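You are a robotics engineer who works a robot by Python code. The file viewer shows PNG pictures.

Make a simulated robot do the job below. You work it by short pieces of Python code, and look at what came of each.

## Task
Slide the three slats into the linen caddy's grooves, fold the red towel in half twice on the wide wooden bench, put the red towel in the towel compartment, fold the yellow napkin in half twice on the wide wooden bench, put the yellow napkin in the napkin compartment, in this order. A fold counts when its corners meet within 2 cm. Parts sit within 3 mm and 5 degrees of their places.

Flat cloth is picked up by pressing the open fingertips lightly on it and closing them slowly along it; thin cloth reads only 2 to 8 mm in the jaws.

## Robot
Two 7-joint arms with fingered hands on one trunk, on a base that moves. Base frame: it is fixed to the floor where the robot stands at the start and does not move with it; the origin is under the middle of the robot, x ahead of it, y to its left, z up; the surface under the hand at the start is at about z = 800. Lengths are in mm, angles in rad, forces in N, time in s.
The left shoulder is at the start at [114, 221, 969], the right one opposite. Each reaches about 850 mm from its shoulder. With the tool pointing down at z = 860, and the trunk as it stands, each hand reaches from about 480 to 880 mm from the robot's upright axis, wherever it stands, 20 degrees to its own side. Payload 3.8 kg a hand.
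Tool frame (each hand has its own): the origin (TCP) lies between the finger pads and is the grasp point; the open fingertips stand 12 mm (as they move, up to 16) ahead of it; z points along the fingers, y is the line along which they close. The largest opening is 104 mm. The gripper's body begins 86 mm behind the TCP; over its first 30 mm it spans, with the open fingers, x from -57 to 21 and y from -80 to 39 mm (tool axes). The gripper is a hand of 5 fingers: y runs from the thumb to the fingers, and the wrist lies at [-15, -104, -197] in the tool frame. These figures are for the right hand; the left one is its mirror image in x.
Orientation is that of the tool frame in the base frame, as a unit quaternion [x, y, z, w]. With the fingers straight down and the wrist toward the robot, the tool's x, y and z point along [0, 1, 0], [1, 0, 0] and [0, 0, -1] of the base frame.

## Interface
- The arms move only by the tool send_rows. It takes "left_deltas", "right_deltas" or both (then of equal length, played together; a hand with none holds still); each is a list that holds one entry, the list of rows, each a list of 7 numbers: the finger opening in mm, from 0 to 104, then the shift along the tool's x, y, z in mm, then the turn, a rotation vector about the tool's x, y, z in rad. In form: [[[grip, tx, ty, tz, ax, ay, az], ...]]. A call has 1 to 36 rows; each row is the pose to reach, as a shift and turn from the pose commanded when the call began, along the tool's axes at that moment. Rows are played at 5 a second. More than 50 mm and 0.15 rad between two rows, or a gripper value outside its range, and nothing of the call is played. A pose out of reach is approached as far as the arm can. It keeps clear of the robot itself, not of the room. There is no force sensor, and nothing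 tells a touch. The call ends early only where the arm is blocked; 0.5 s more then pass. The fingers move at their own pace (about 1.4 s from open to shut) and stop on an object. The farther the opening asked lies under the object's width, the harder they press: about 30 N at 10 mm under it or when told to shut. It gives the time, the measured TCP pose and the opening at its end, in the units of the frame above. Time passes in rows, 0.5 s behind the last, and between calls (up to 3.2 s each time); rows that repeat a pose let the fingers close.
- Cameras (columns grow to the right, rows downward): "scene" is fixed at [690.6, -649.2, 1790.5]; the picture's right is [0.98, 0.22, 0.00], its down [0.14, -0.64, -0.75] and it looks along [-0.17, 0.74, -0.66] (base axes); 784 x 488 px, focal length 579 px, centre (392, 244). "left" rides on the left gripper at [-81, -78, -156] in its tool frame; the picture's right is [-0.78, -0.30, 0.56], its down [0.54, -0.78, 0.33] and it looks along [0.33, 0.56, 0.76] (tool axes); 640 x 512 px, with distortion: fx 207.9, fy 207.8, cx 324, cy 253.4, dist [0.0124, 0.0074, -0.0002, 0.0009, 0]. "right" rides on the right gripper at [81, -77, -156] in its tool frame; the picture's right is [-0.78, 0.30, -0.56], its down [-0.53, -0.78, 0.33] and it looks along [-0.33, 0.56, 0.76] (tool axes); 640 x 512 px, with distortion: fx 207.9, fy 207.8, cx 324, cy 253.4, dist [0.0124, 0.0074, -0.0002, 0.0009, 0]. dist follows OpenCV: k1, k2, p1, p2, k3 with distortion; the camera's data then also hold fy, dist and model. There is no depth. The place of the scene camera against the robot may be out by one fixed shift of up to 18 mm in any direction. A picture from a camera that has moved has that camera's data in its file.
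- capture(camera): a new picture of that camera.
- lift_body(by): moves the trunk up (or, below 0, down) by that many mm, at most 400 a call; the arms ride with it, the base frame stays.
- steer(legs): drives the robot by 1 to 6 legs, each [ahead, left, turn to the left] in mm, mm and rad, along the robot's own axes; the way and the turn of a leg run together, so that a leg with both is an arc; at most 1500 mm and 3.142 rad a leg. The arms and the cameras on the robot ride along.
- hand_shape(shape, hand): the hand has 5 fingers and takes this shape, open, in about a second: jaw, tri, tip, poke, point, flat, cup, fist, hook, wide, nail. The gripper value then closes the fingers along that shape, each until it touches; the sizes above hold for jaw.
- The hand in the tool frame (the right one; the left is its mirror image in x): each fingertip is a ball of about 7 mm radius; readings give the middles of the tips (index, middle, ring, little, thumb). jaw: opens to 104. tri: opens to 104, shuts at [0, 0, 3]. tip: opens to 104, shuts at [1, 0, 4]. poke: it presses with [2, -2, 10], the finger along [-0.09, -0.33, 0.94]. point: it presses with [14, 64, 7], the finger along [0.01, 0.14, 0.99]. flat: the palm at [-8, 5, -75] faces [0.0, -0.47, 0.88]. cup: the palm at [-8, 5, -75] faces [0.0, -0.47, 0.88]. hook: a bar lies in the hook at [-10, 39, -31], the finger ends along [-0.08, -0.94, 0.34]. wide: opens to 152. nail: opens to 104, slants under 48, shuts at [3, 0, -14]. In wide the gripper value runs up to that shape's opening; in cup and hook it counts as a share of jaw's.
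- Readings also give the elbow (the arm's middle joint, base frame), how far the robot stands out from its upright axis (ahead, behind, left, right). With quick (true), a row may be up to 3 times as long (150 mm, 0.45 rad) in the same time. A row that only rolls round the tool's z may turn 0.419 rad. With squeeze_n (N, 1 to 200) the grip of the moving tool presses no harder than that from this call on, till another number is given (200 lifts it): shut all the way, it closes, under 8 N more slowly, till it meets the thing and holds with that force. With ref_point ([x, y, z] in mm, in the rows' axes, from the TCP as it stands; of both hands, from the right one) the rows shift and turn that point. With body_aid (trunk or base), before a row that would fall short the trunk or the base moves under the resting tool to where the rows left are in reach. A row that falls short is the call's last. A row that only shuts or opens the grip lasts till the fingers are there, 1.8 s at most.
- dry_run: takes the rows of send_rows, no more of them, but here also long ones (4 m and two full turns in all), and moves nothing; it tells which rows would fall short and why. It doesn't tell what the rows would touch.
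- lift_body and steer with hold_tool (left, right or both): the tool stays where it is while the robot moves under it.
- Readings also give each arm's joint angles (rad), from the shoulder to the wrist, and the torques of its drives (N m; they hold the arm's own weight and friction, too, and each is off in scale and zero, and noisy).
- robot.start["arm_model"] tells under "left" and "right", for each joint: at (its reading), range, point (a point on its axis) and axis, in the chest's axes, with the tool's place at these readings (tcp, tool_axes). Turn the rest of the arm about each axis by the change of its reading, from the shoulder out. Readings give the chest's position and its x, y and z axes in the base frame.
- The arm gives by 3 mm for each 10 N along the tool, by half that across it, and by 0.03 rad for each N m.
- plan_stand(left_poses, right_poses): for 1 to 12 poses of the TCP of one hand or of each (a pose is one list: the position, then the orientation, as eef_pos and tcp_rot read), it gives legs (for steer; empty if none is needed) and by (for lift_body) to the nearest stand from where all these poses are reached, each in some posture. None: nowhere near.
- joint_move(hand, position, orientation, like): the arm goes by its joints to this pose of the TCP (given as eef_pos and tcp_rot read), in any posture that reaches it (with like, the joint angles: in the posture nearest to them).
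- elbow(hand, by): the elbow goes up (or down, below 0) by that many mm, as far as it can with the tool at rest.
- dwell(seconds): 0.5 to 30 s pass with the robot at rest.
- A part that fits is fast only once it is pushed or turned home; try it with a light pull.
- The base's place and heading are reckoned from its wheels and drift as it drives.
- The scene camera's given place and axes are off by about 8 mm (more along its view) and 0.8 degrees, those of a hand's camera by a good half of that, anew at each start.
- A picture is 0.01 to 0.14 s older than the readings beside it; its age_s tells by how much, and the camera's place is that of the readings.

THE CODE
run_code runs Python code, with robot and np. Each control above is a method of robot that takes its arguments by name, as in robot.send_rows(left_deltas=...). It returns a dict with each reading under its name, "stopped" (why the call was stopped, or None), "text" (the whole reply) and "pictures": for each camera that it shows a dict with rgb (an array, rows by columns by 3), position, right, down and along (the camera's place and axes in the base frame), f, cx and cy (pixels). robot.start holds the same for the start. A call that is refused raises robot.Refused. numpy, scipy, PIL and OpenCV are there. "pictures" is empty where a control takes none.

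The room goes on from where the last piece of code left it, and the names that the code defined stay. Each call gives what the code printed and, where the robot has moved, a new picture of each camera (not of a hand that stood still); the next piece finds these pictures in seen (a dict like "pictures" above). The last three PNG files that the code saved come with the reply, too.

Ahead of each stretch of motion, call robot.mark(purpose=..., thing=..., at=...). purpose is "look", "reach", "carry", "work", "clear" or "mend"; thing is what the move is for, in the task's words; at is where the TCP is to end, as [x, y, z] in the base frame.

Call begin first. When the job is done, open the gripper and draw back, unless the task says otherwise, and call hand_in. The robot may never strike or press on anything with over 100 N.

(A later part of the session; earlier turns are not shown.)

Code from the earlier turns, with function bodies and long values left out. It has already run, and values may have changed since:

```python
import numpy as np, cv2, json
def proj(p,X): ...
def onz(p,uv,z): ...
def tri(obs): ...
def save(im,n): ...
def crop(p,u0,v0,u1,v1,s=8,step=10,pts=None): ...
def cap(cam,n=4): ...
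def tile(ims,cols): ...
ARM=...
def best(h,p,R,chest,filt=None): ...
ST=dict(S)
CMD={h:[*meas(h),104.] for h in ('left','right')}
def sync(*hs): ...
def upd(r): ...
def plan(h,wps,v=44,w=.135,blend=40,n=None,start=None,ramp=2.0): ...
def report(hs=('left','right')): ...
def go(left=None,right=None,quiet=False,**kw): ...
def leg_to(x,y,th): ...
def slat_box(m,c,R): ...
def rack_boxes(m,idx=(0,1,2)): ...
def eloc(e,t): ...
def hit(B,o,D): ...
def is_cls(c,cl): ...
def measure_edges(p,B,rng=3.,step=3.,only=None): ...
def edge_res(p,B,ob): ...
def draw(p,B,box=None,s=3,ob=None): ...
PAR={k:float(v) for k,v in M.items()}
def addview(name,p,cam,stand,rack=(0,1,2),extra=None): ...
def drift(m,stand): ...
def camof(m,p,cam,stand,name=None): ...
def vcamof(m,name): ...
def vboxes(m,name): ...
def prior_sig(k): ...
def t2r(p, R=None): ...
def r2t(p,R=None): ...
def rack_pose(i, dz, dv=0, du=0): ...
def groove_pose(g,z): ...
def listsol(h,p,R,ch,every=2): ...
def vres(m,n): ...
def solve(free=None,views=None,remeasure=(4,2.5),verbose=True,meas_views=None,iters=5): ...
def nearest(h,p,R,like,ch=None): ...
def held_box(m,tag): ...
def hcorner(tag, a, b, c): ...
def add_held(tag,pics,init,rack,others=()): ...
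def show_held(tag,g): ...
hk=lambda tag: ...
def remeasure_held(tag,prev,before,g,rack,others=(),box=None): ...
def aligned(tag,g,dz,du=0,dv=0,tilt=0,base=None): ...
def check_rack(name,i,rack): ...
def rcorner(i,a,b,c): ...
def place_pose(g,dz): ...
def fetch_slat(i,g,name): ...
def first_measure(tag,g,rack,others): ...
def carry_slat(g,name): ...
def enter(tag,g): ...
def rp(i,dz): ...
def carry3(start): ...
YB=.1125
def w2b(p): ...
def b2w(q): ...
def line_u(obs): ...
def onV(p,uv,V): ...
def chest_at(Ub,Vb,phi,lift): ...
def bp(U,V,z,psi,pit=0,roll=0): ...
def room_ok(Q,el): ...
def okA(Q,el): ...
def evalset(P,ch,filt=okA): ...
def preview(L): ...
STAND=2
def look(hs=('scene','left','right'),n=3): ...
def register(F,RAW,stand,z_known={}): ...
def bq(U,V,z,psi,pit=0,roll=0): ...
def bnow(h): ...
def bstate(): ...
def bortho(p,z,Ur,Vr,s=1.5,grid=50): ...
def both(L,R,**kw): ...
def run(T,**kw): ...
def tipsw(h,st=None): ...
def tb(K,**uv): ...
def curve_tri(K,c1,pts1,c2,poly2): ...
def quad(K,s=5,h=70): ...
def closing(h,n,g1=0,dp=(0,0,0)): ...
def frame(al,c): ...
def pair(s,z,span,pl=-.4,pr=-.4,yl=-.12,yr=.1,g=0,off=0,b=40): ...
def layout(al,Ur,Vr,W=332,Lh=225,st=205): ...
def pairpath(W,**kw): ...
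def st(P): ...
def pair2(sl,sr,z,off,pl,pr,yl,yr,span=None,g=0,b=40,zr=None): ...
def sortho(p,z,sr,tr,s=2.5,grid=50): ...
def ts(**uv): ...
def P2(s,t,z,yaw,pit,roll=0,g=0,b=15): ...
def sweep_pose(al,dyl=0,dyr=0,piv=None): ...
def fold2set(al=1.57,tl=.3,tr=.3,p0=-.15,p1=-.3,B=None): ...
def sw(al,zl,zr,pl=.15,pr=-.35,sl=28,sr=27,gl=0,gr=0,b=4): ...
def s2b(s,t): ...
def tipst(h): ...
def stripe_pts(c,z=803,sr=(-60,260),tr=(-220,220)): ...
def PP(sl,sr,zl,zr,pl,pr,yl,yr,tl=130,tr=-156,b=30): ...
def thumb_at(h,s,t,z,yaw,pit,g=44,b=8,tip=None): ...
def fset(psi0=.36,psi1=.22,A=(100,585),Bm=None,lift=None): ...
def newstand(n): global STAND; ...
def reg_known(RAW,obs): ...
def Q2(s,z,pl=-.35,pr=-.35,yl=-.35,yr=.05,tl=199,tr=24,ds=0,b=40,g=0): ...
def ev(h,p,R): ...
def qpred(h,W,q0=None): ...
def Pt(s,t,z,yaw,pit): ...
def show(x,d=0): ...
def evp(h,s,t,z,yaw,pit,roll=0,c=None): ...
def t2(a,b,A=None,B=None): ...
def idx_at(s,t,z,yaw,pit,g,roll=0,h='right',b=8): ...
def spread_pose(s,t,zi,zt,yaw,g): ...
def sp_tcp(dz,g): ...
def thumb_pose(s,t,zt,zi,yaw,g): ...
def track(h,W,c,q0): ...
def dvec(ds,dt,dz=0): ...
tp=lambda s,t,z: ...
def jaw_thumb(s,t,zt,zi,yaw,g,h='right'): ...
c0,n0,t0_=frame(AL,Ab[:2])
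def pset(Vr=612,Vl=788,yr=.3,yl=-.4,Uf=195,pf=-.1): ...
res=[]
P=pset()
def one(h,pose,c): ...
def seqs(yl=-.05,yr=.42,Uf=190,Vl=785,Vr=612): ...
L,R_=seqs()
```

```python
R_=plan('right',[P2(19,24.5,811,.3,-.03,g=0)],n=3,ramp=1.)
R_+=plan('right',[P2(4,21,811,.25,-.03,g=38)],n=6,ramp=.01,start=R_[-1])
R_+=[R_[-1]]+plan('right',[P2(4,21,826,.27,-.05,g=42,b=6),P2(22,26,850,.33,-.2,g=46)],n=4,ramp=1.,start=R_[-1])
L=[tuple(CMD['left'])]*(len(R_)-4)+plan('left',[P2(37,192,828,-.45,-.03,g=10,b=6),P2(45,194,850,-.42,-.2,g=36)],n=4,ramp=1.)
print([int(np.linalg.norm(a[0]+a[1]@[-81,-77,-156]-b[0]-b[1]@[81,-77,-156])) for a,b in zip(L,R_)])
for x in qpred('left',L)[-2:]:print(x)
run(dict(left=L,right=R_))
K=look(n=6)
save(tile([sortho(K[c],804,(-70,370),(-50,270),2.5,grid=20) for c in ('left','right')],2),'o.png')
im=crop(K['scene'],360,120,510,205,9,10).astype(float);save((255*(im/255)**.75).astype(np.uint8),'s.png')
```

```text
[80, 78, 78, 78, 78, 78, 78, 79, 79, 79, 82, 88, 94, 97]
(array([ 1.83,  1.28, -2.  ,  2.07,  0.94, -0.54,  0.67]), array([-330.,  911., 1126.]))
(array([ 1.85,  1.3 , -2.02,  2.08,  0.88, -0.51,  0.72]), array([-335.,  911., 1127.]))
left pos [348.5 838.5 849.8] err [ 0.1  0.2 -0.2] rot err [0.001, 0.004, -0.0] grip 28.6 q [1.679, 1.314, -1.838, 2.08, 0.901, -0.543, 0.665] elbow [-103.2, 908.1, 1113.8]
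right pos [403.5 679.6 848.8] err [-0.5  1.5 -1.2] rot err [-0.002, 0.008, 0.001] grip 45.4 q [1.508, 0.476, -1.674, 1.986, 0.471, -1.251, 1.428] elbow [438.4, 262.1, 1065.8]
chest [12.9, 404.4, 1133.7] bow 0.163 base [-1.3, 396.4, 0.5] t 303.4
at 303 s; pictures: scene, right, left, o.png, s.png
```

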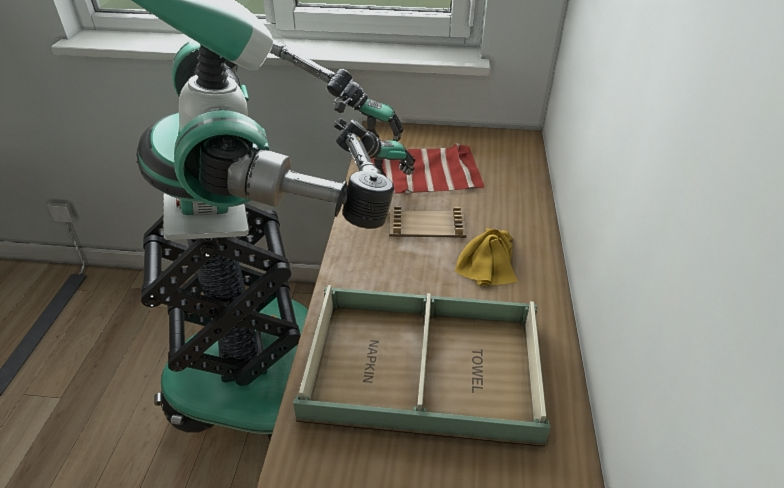

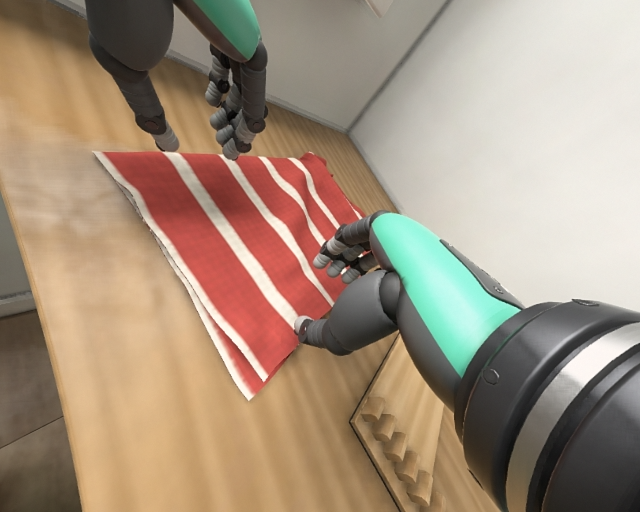

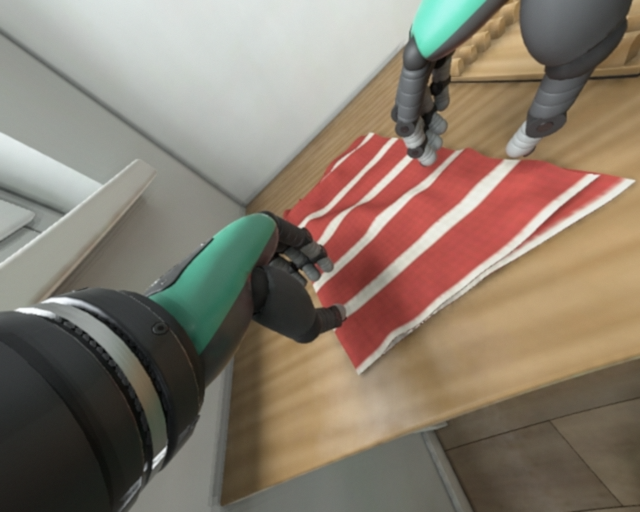

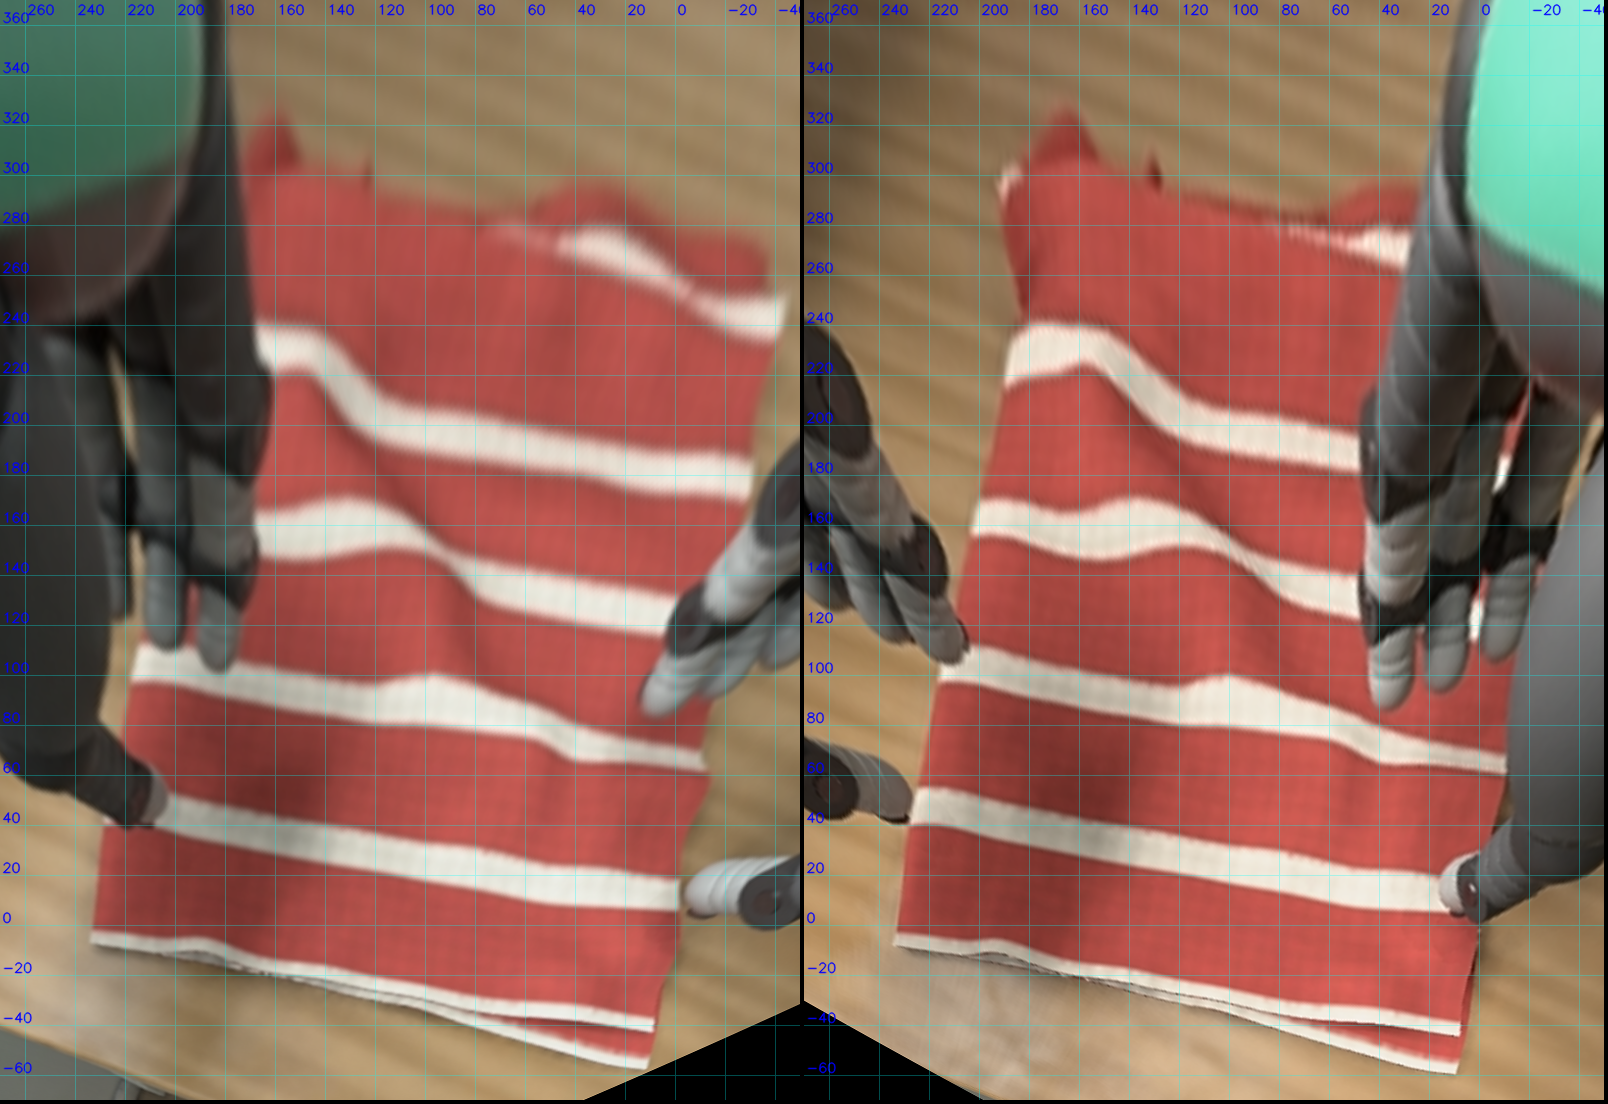

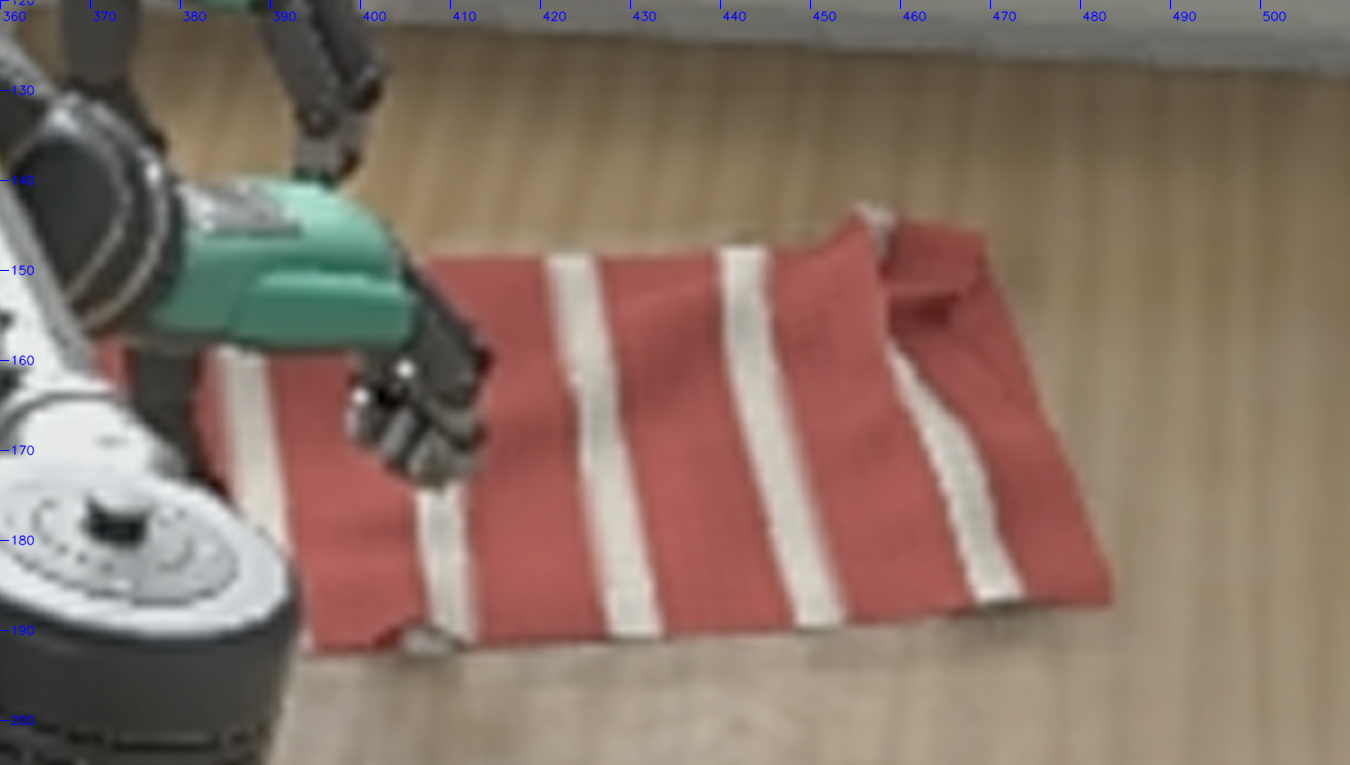

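```python
Kold=dict(K)
FE={'Abot':ts(left=(635.5,181),right=(250,401)),'spine':ts(left=(360.5,374),right=(93.5,151.5))};print(FE)
save(tile([crop(K['left'],590,160,640,205,10,10),crop(K['right'],230,365,280,410,10,10),crop(K['left'],340,350,390,395,10,10),crop(K['right'],75,135,125,180,10,10)],2),'t.png')
b=t2r(b2w([-440,380,0]));Lg=leg_to(b[0],b[1],YB+.33-PAR['b%d_2'%STAND]);print(Lg);preview(Lg)
```

```text
{'Abot': ([-56.9, 5.7, 795.8], np.float64(0.6)), 'spine': ([-9.0, 231.2, 806.5], np.float64(0.4))}
[-146.14621908357114, 43.84143002412133, -0.07004194738454433]
[-292.  394.    0.] L [105. 794. 850.] [-336.  914. 1114.] R [142. 630. 849.] [ 130.  211. 1066.]
[-330.  391.    0.] L [ 74. 784. 850.] [-365.  911. 1114.] R [108. 619. 849.] [  88.  201. 1066.]
[-368.  388.    0.] L [ 43. 774. 850.] [-394.  909. 1114.] R [ 74. 609. 849.] [  47.  191. 1066.]
[-406.  386.    0.] L [ 11. 765. 850.] [-423.  908. 1114.] R [ 39. 599. 849.] [   5.  181. 1066.]
[-445.  385.    0.] L [-20. 756. 850.] [-452.  906. 1114.] R [  5. 590. 849.] [ -37.  173. 1066.]
at 303 s; pictures: t.png
```

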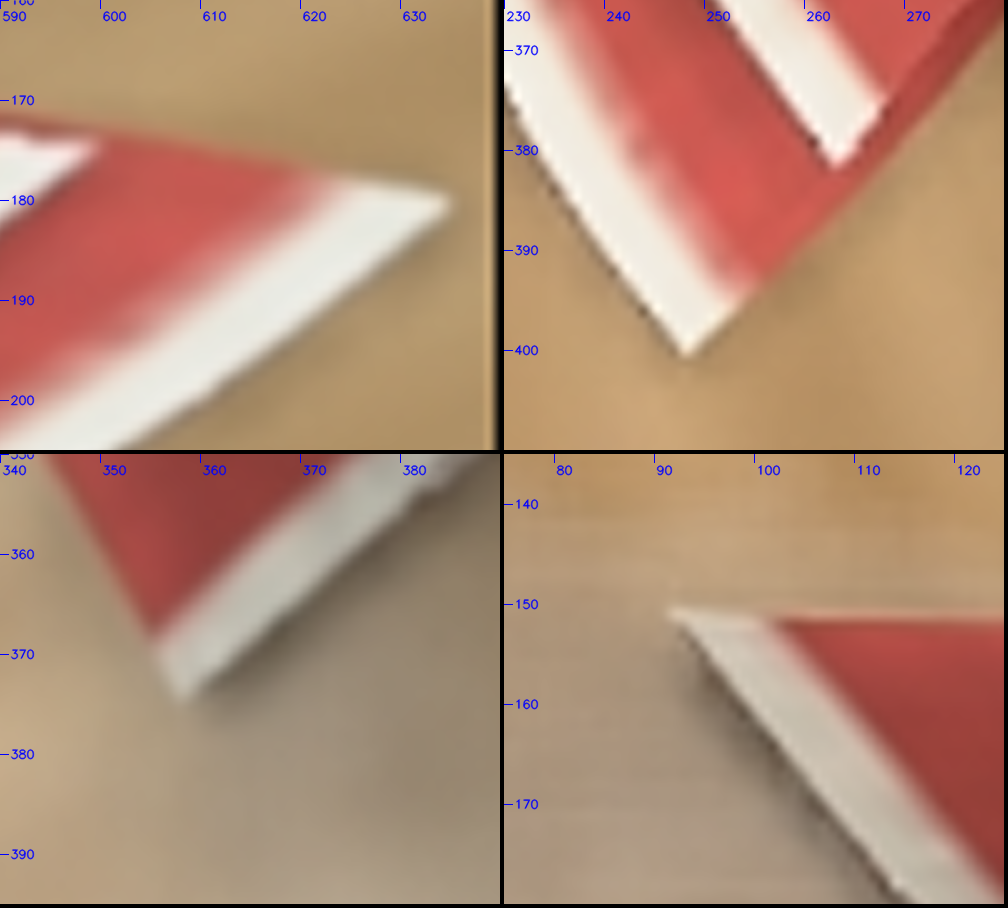

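```python
Xa=onz(K['right'],(248.3,400.7),801.5);Xs_,e=tri([(K['left'],(358.3,374.7)),(K['right'],(91.5,150.7))]);print(w2b(Xa),w2b(onz(K['left'],(635,180.3),801.5)),w2b(Xs_),e)
robot.mark(purpose='reach',thing='red towel',at=[float(x) for x in bq(75,600,812,.3,0)[0]])
r=upd(robot.steer(legs=[Lg]));print(r['stopped']);sync();newstand(4);report()
RAW={c:cap(c,5) for c in ('scene','left','right')}
K={c:camof(PAR,RAW[c],c,STAND) for c in RAW}
ims=[]
for X in (Xa,Xs_):
    for c in ('left','right'):
        u=proj(K[c],X);print(c,u);u0=np.round(u).astype(int);ims.append(crop(K[c],u0[0]-25,u0[1]-22,u0[0]+25,u0[1]+22,10,10,pts=u))
save(tile(ims,2),'t.png')
```

```text
[ 74.28 585.62 801.5 ] [ 75.54 587.37 801.5 ] [ 40.37 813.89 804.89] [[0.4, 0.5], [0.7, -0.2]]
None
left pos [230.1 787.7 849.1] err [0. 0. 0.] rot err [0.0, 0.0, 0.0] grip 36.0 q [1.679, 1.314, -1.838, 2.08, 0.901, -0.545, 0.665] elbow [-214.3, 888.4, 1114.3]
right pos [277.  624.4 848.3] err [0. 0. 0.] rot err [0.0, 0.0, 0.0] grip 44.9 q [1.51, 0.476, -1.674, 1.988, 0.468, -1.255, 1.429] elbow [281.3, 209.7, 1063.6]
chest [-133.4, 376.7, 1134.7] bow 0.163 base [-150.6, 371.4, 0.436] t 305.4
left [436.19 161.95]
right [330.04 288.02]
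left [300.86 292.85]
right [222.81 141.63]
at 305 s; pictures: scene, right, left, t.png
```

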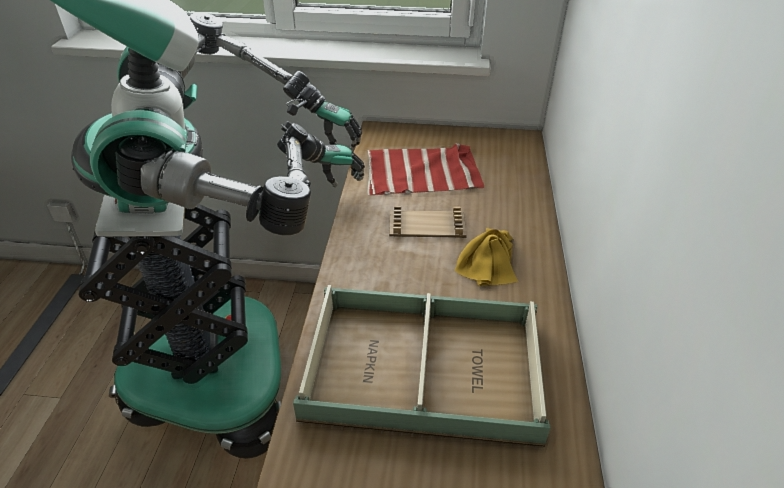

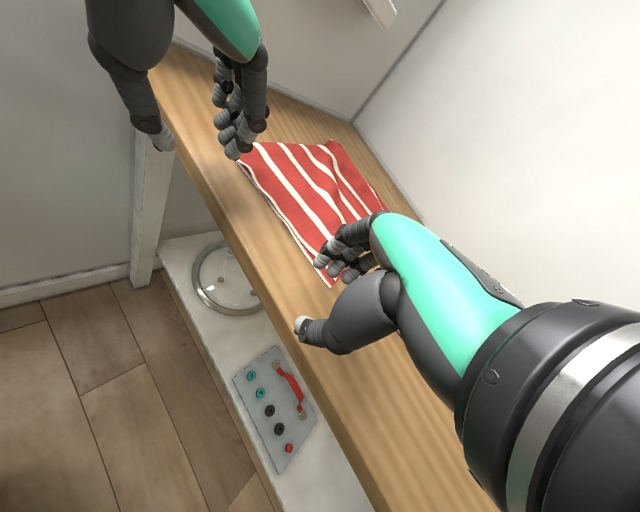

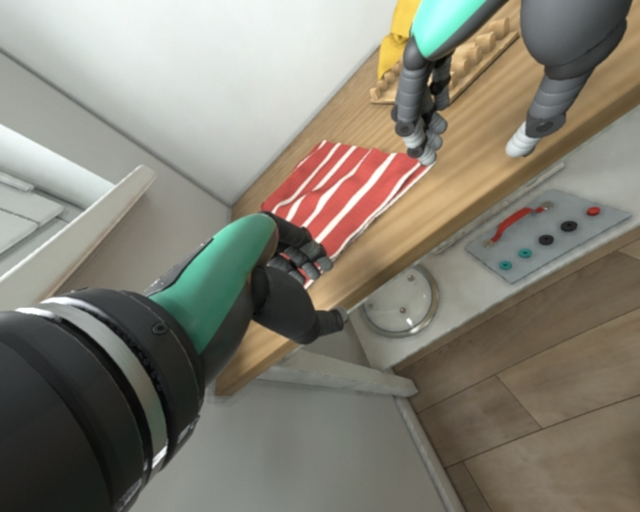

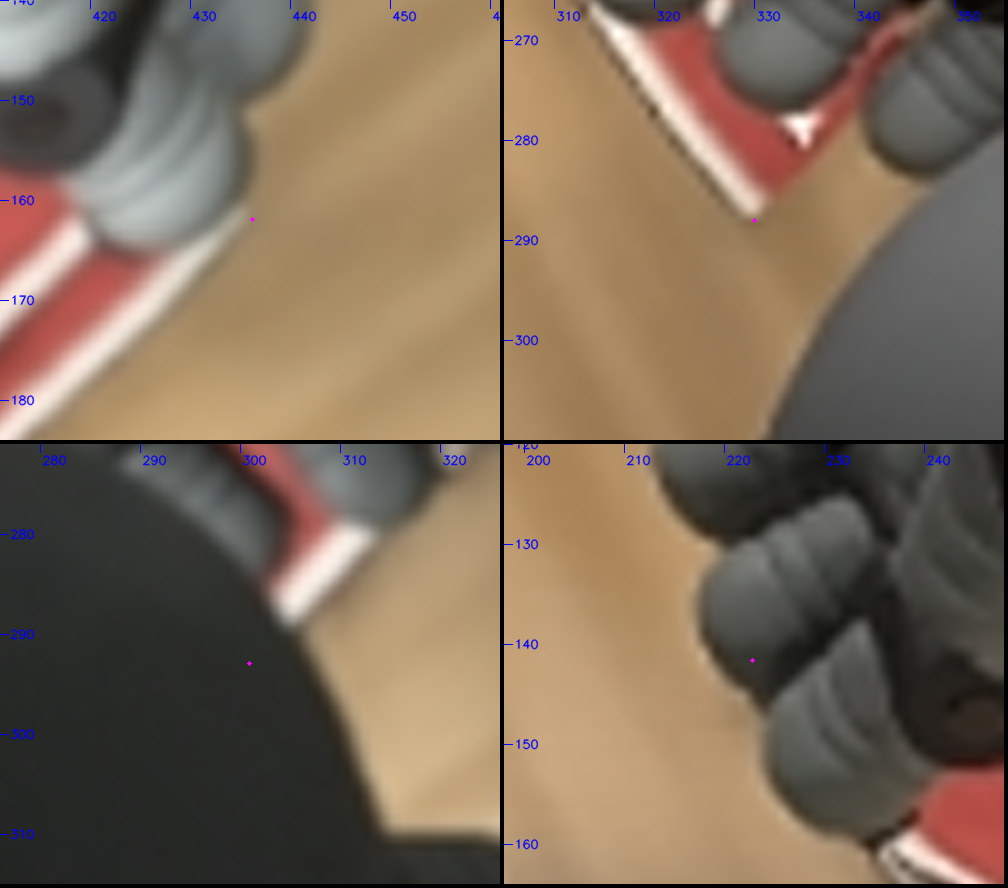

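```python
K=look(n=10)
AL=0;c0,n0,t0_=frame(0,(0,0))
save(tile([sortho(K[c],803,(-30,440),(540,880),2.0,grid=20) for c in ('scene','right')],2),'o.png')
save(tile([sortho(K[c],799.5,(-40,40),(500,900),3.5,grid=20) for c in ('scene','left','right')],1),'a.png')
im=crop(K['scene'],360,135,490,200,11,10).astype(float);save((255*(im/255)**.75).astype(np.uint8),'s.png')
```

```text
at 305 s; pictures: o.png, a.png, s.png
```

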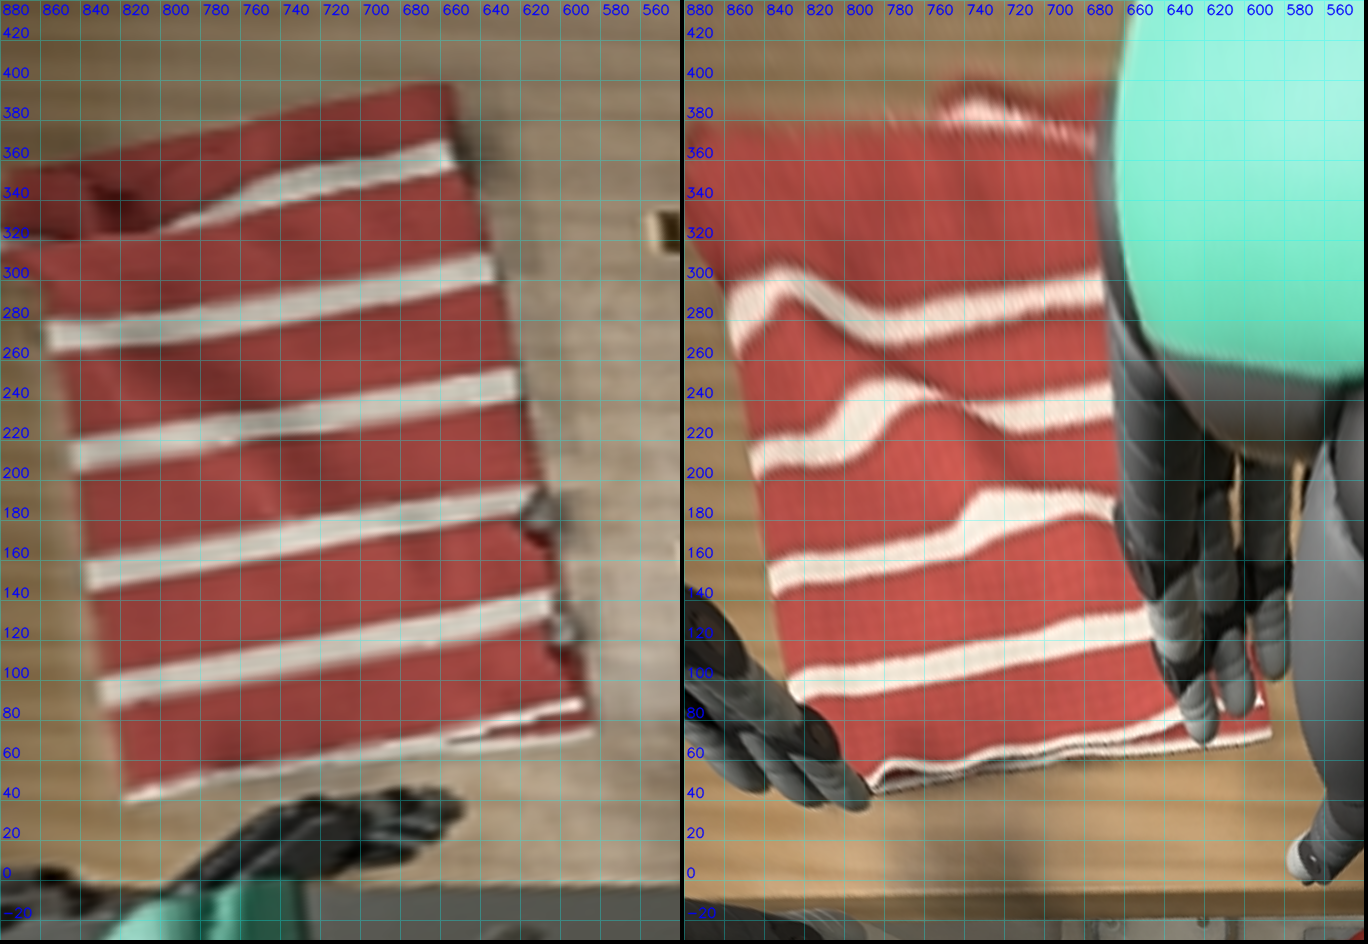

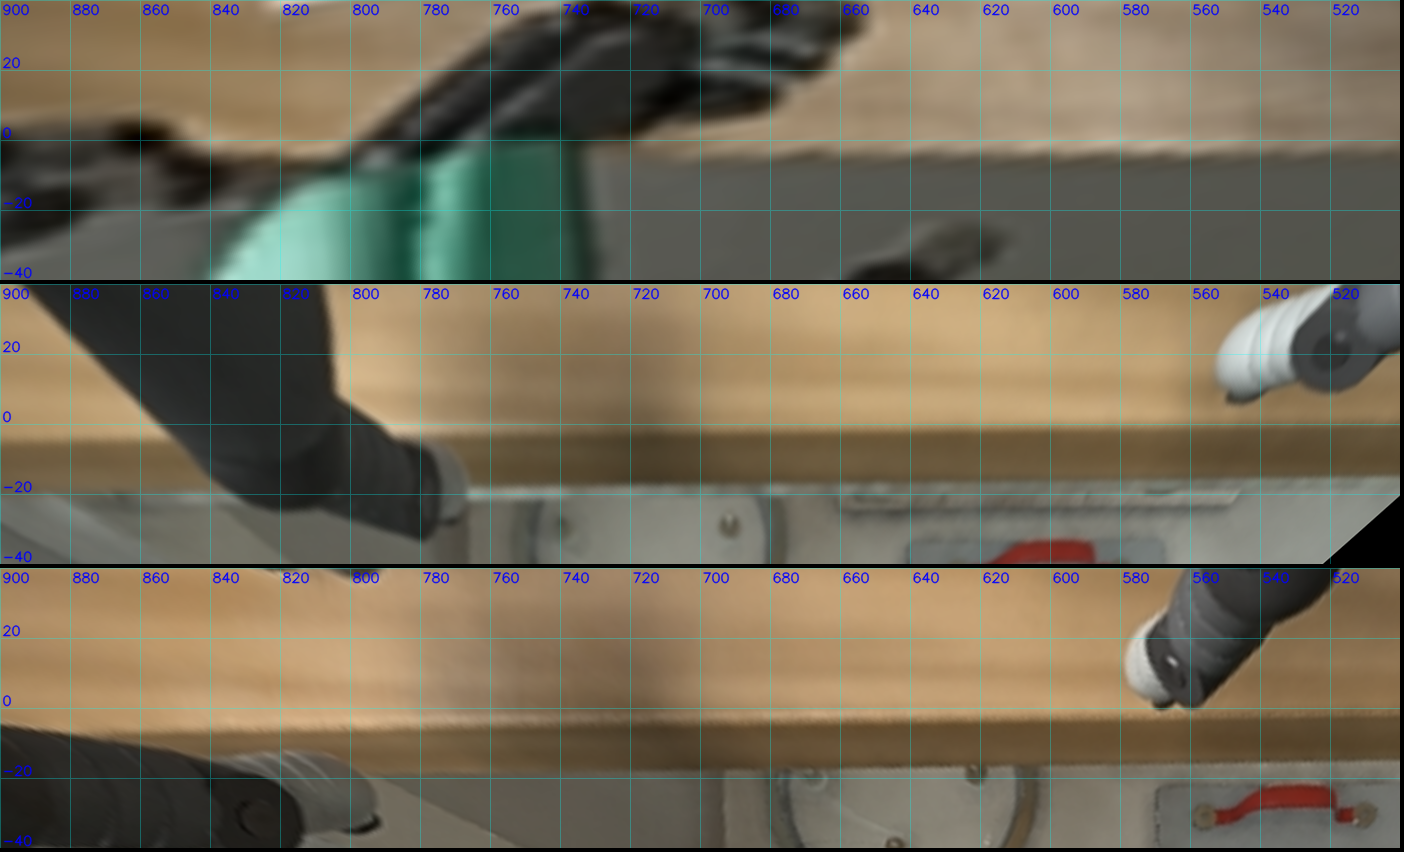

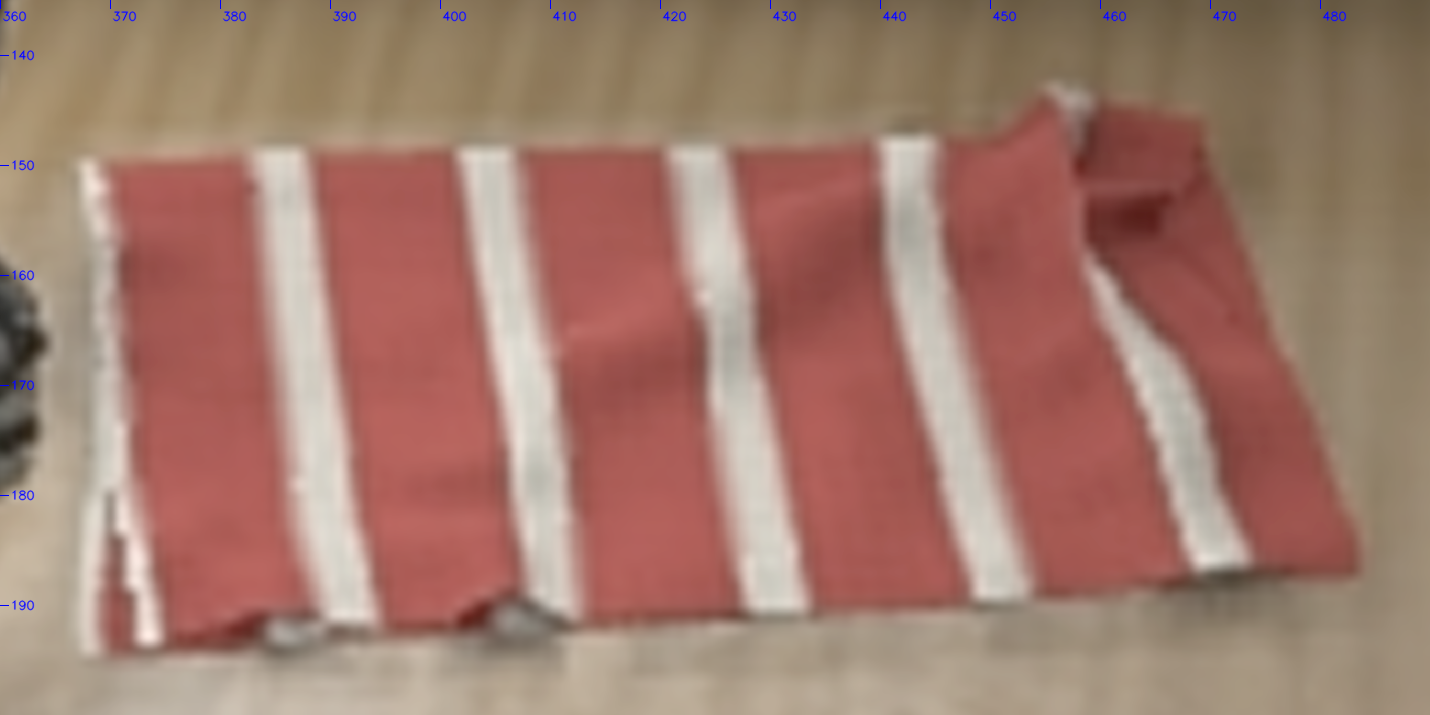

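```python
def jaw_fing(s,t,zi,zt,yaw,g):
    ti=np.array([-2.,g/2+7,3.9]);tt=np.array([0,-g/2-7.4,2.6])
    pit=((zt-zi)-(ti[2]-tt[2]))/(ti[1]-tt[1])
    p,R=bq(*s2b(s,t),zi,AL+yaw,pit);return (p-R@ti,R,g)
FP=(199,637);YS=.27
robot.mark(purpose='mend',thing='red towel',at=[float(x) for x in jaw_fing(*FP,806,807.5,YS,79)[0]])
R_=plan('right',[(*jaw_fing(*FP,842,842,YS+.1,79),20),(*jaw_fing(*FP,818,819,YS,79),5)],v=30,w=.1)
L=plan('left',[P2(88,785,848,-.12,-.05,g=36,b=20),P2(90,785,828,-.12,-.02,g=36)],n=len(R_))
print(len(L),[int(np.linalg.norm(a[0]+a[1]@[-81,-77,-156]-b[0]-b[1]@[81,-77,-156])) for a,b in zip(L,R_)])
print(qpred('left',L)[-1],qpred('right',R_)[-1])
```

```text
8 [95, 88, 81, 76, 74, 73, 66, 64]
(array([ 1.47,  0.89, -1.49,  1.48,  1.29, -0.77,  0.2 ]), array([-336.,  868., 1076.])) (array([ 1.61,  0.13, -1.73,  1.16,  0.88, -1.13,  1.32]), array([ -34.,  275., 1088.]))
at 305 s; pictures: none, as the robot has not moved
```

```python
L=plan('left',[P2(90,790,848,-.36,-.05,g=16,b=20),P2(95,790,828,-.36,-.02,g=14)],n=len(R_))
print(len(L),[int(np.linalg.norm(a[0]+a[1]@[-81,-77,-156]-b[0]-b[1]@[81,-77,-156])) for a,b in zip(L,R_)])
print(qpred('left',L)[-1])
run(dict(left=L,right=R_))
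K=look(('left','right'),n=4)
for h in ('left','right'):print(h,st(w2b(tipsw(h))).tolist())
save(tile([sortho(K[c],804,(30,260),(560,850),2.8,grid=20) for c in ('left','right')],2),'o.png')
```

```text
8 [96, 95, 94, 95, 97, 100, 91, 88]
(array([ 1.74,  0.83, -1.89,  1.33,  1.87, -0.62, -0.33]), array([-315.,  863., 1121.]))
left pos [341.7 831.  827.5] err [ 1.8 -0.4 -0.5] rot err [-0.0, 0.0, -0.001] grip 13.0 q [1.669, 0.836, -1.78, 1.337, 1.778, -0.663, -0.304] elbow [-77.9, 866.2, 1106.7]
right pos [411.7 673.5 822.3] err [-2.8 -1.1  0.5] rot err [0.002, 0.001, -0.003] grip 80.9 q [1.518, 0.15, -1.583, 1.185, 0.77, -1.201, 1.271] elbow [259.7, 302.8, 1063.3]
chest [-133.9, 376.7, 1134.3] bow 0.163 base [-150.5, 371.4, 0.436] t 307.4
left [[107.0, 779.6, 824.1], [113.6, 794.9, 823.6], [120.4, 810.9, 828.1], [126.6, 824.3, 839.6], [85.3, 794.2, 823.7]]
right [[193.6, 643.6, 818.2], [198.4, 628.3, 818.3], [203.3, 611.4, 821.3], [206.2, 597.6, 836.7], [104.7, 613.5, 818.8]]
at 307 s; pictures: scene, right, left, o.png
```

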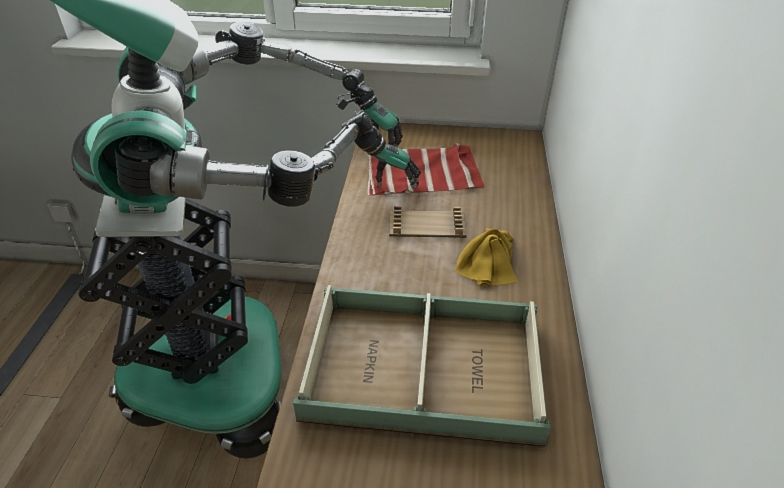

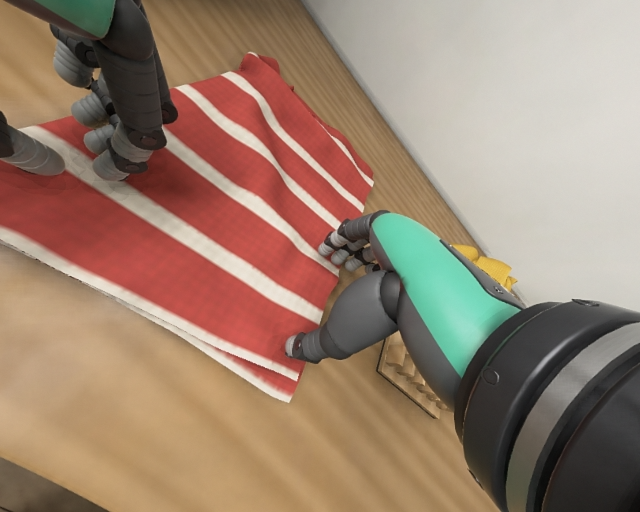

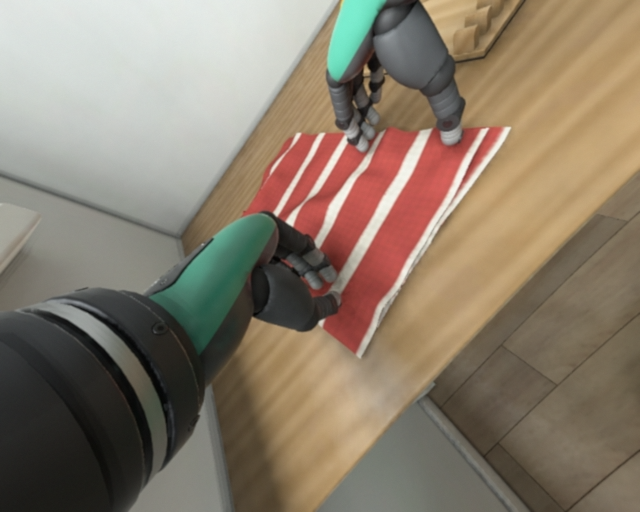

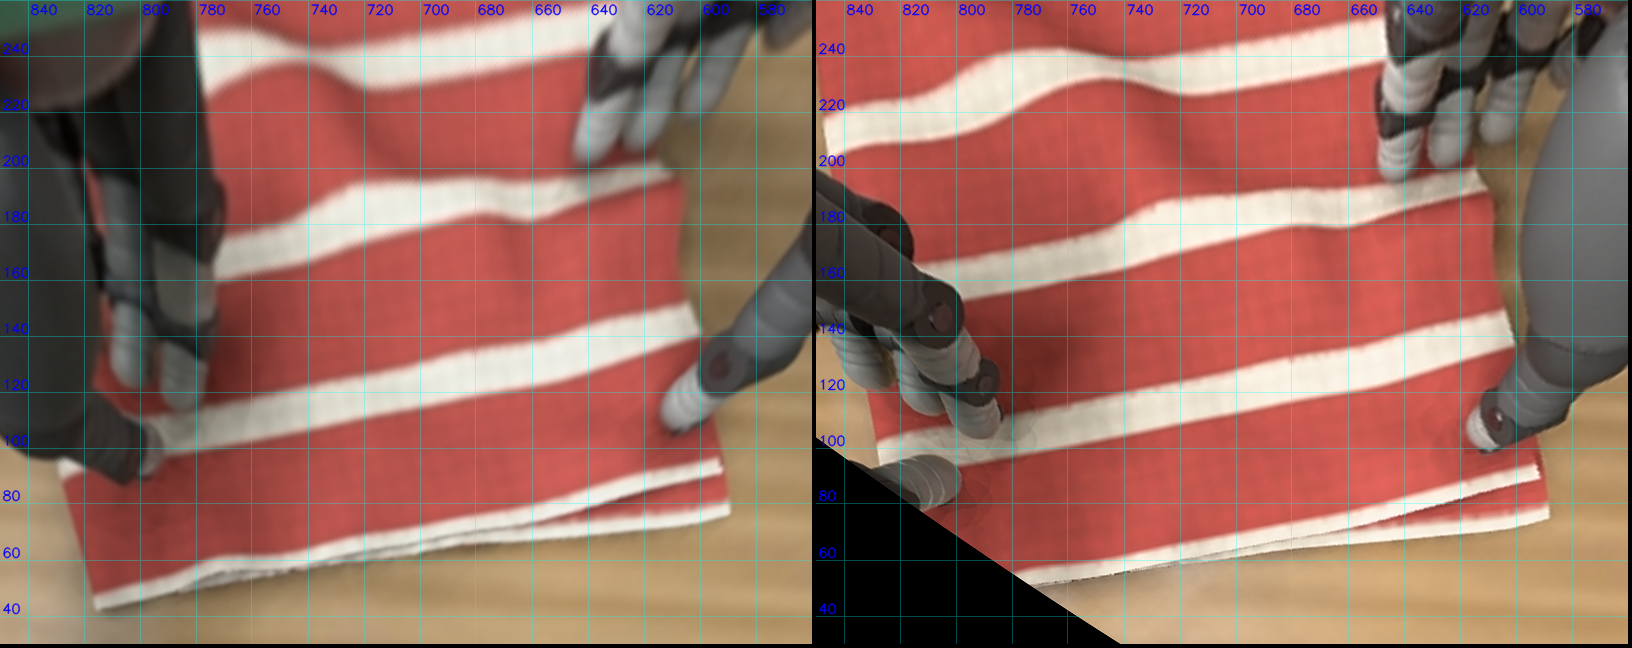

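```python
FP=(206,640)
R_=plan('right',[(*jaw_fing(*FP,806.5,807.5,YS,80),5)],n=3,ramp=1.)
R_+=[R_[-1]]+[jaw_fing(*FP,806.5,807.5,YS,g) for g in (84,88,92)]
go(right=R_)
print(st(w2b(tipsw('right'))).tolist())
K=look(n=4)
save(tile([sortho(K[c],804,(30,260),(560,850),2.8,grid=20) for c in ('left','right')],2),'o.png')
im=crop(K['scene'],360,135,490,200,11,10).astype(float);save((255*(im/255)**.75).astype(np.uint8),'s.png')
```

```text
right pos [413.4 675.6 812.6] err [-1.7 -0.3  2.3] rot err [-0.001, -0.005, -0.0] grip 93.9 q [1.501, 0.138, -1.587, 1.159, 0.752, -1.18, 1.271] elbow [258.3, 301.4, 1059.5]
chest [-133.0, 377.2, 1133.4] bow 0.163 base [-150.5, 371.4, 0.436] t 309.3
[[202.2, 648.0, 808.9], [207.8, 631.4, 808.6], [212.3, 615.1, 813.0], [215.6, 600.0, 830.1], [98.4, 612.3, 810.5]]
at 309 s; pictures: scene, right, o.png, s.png
```

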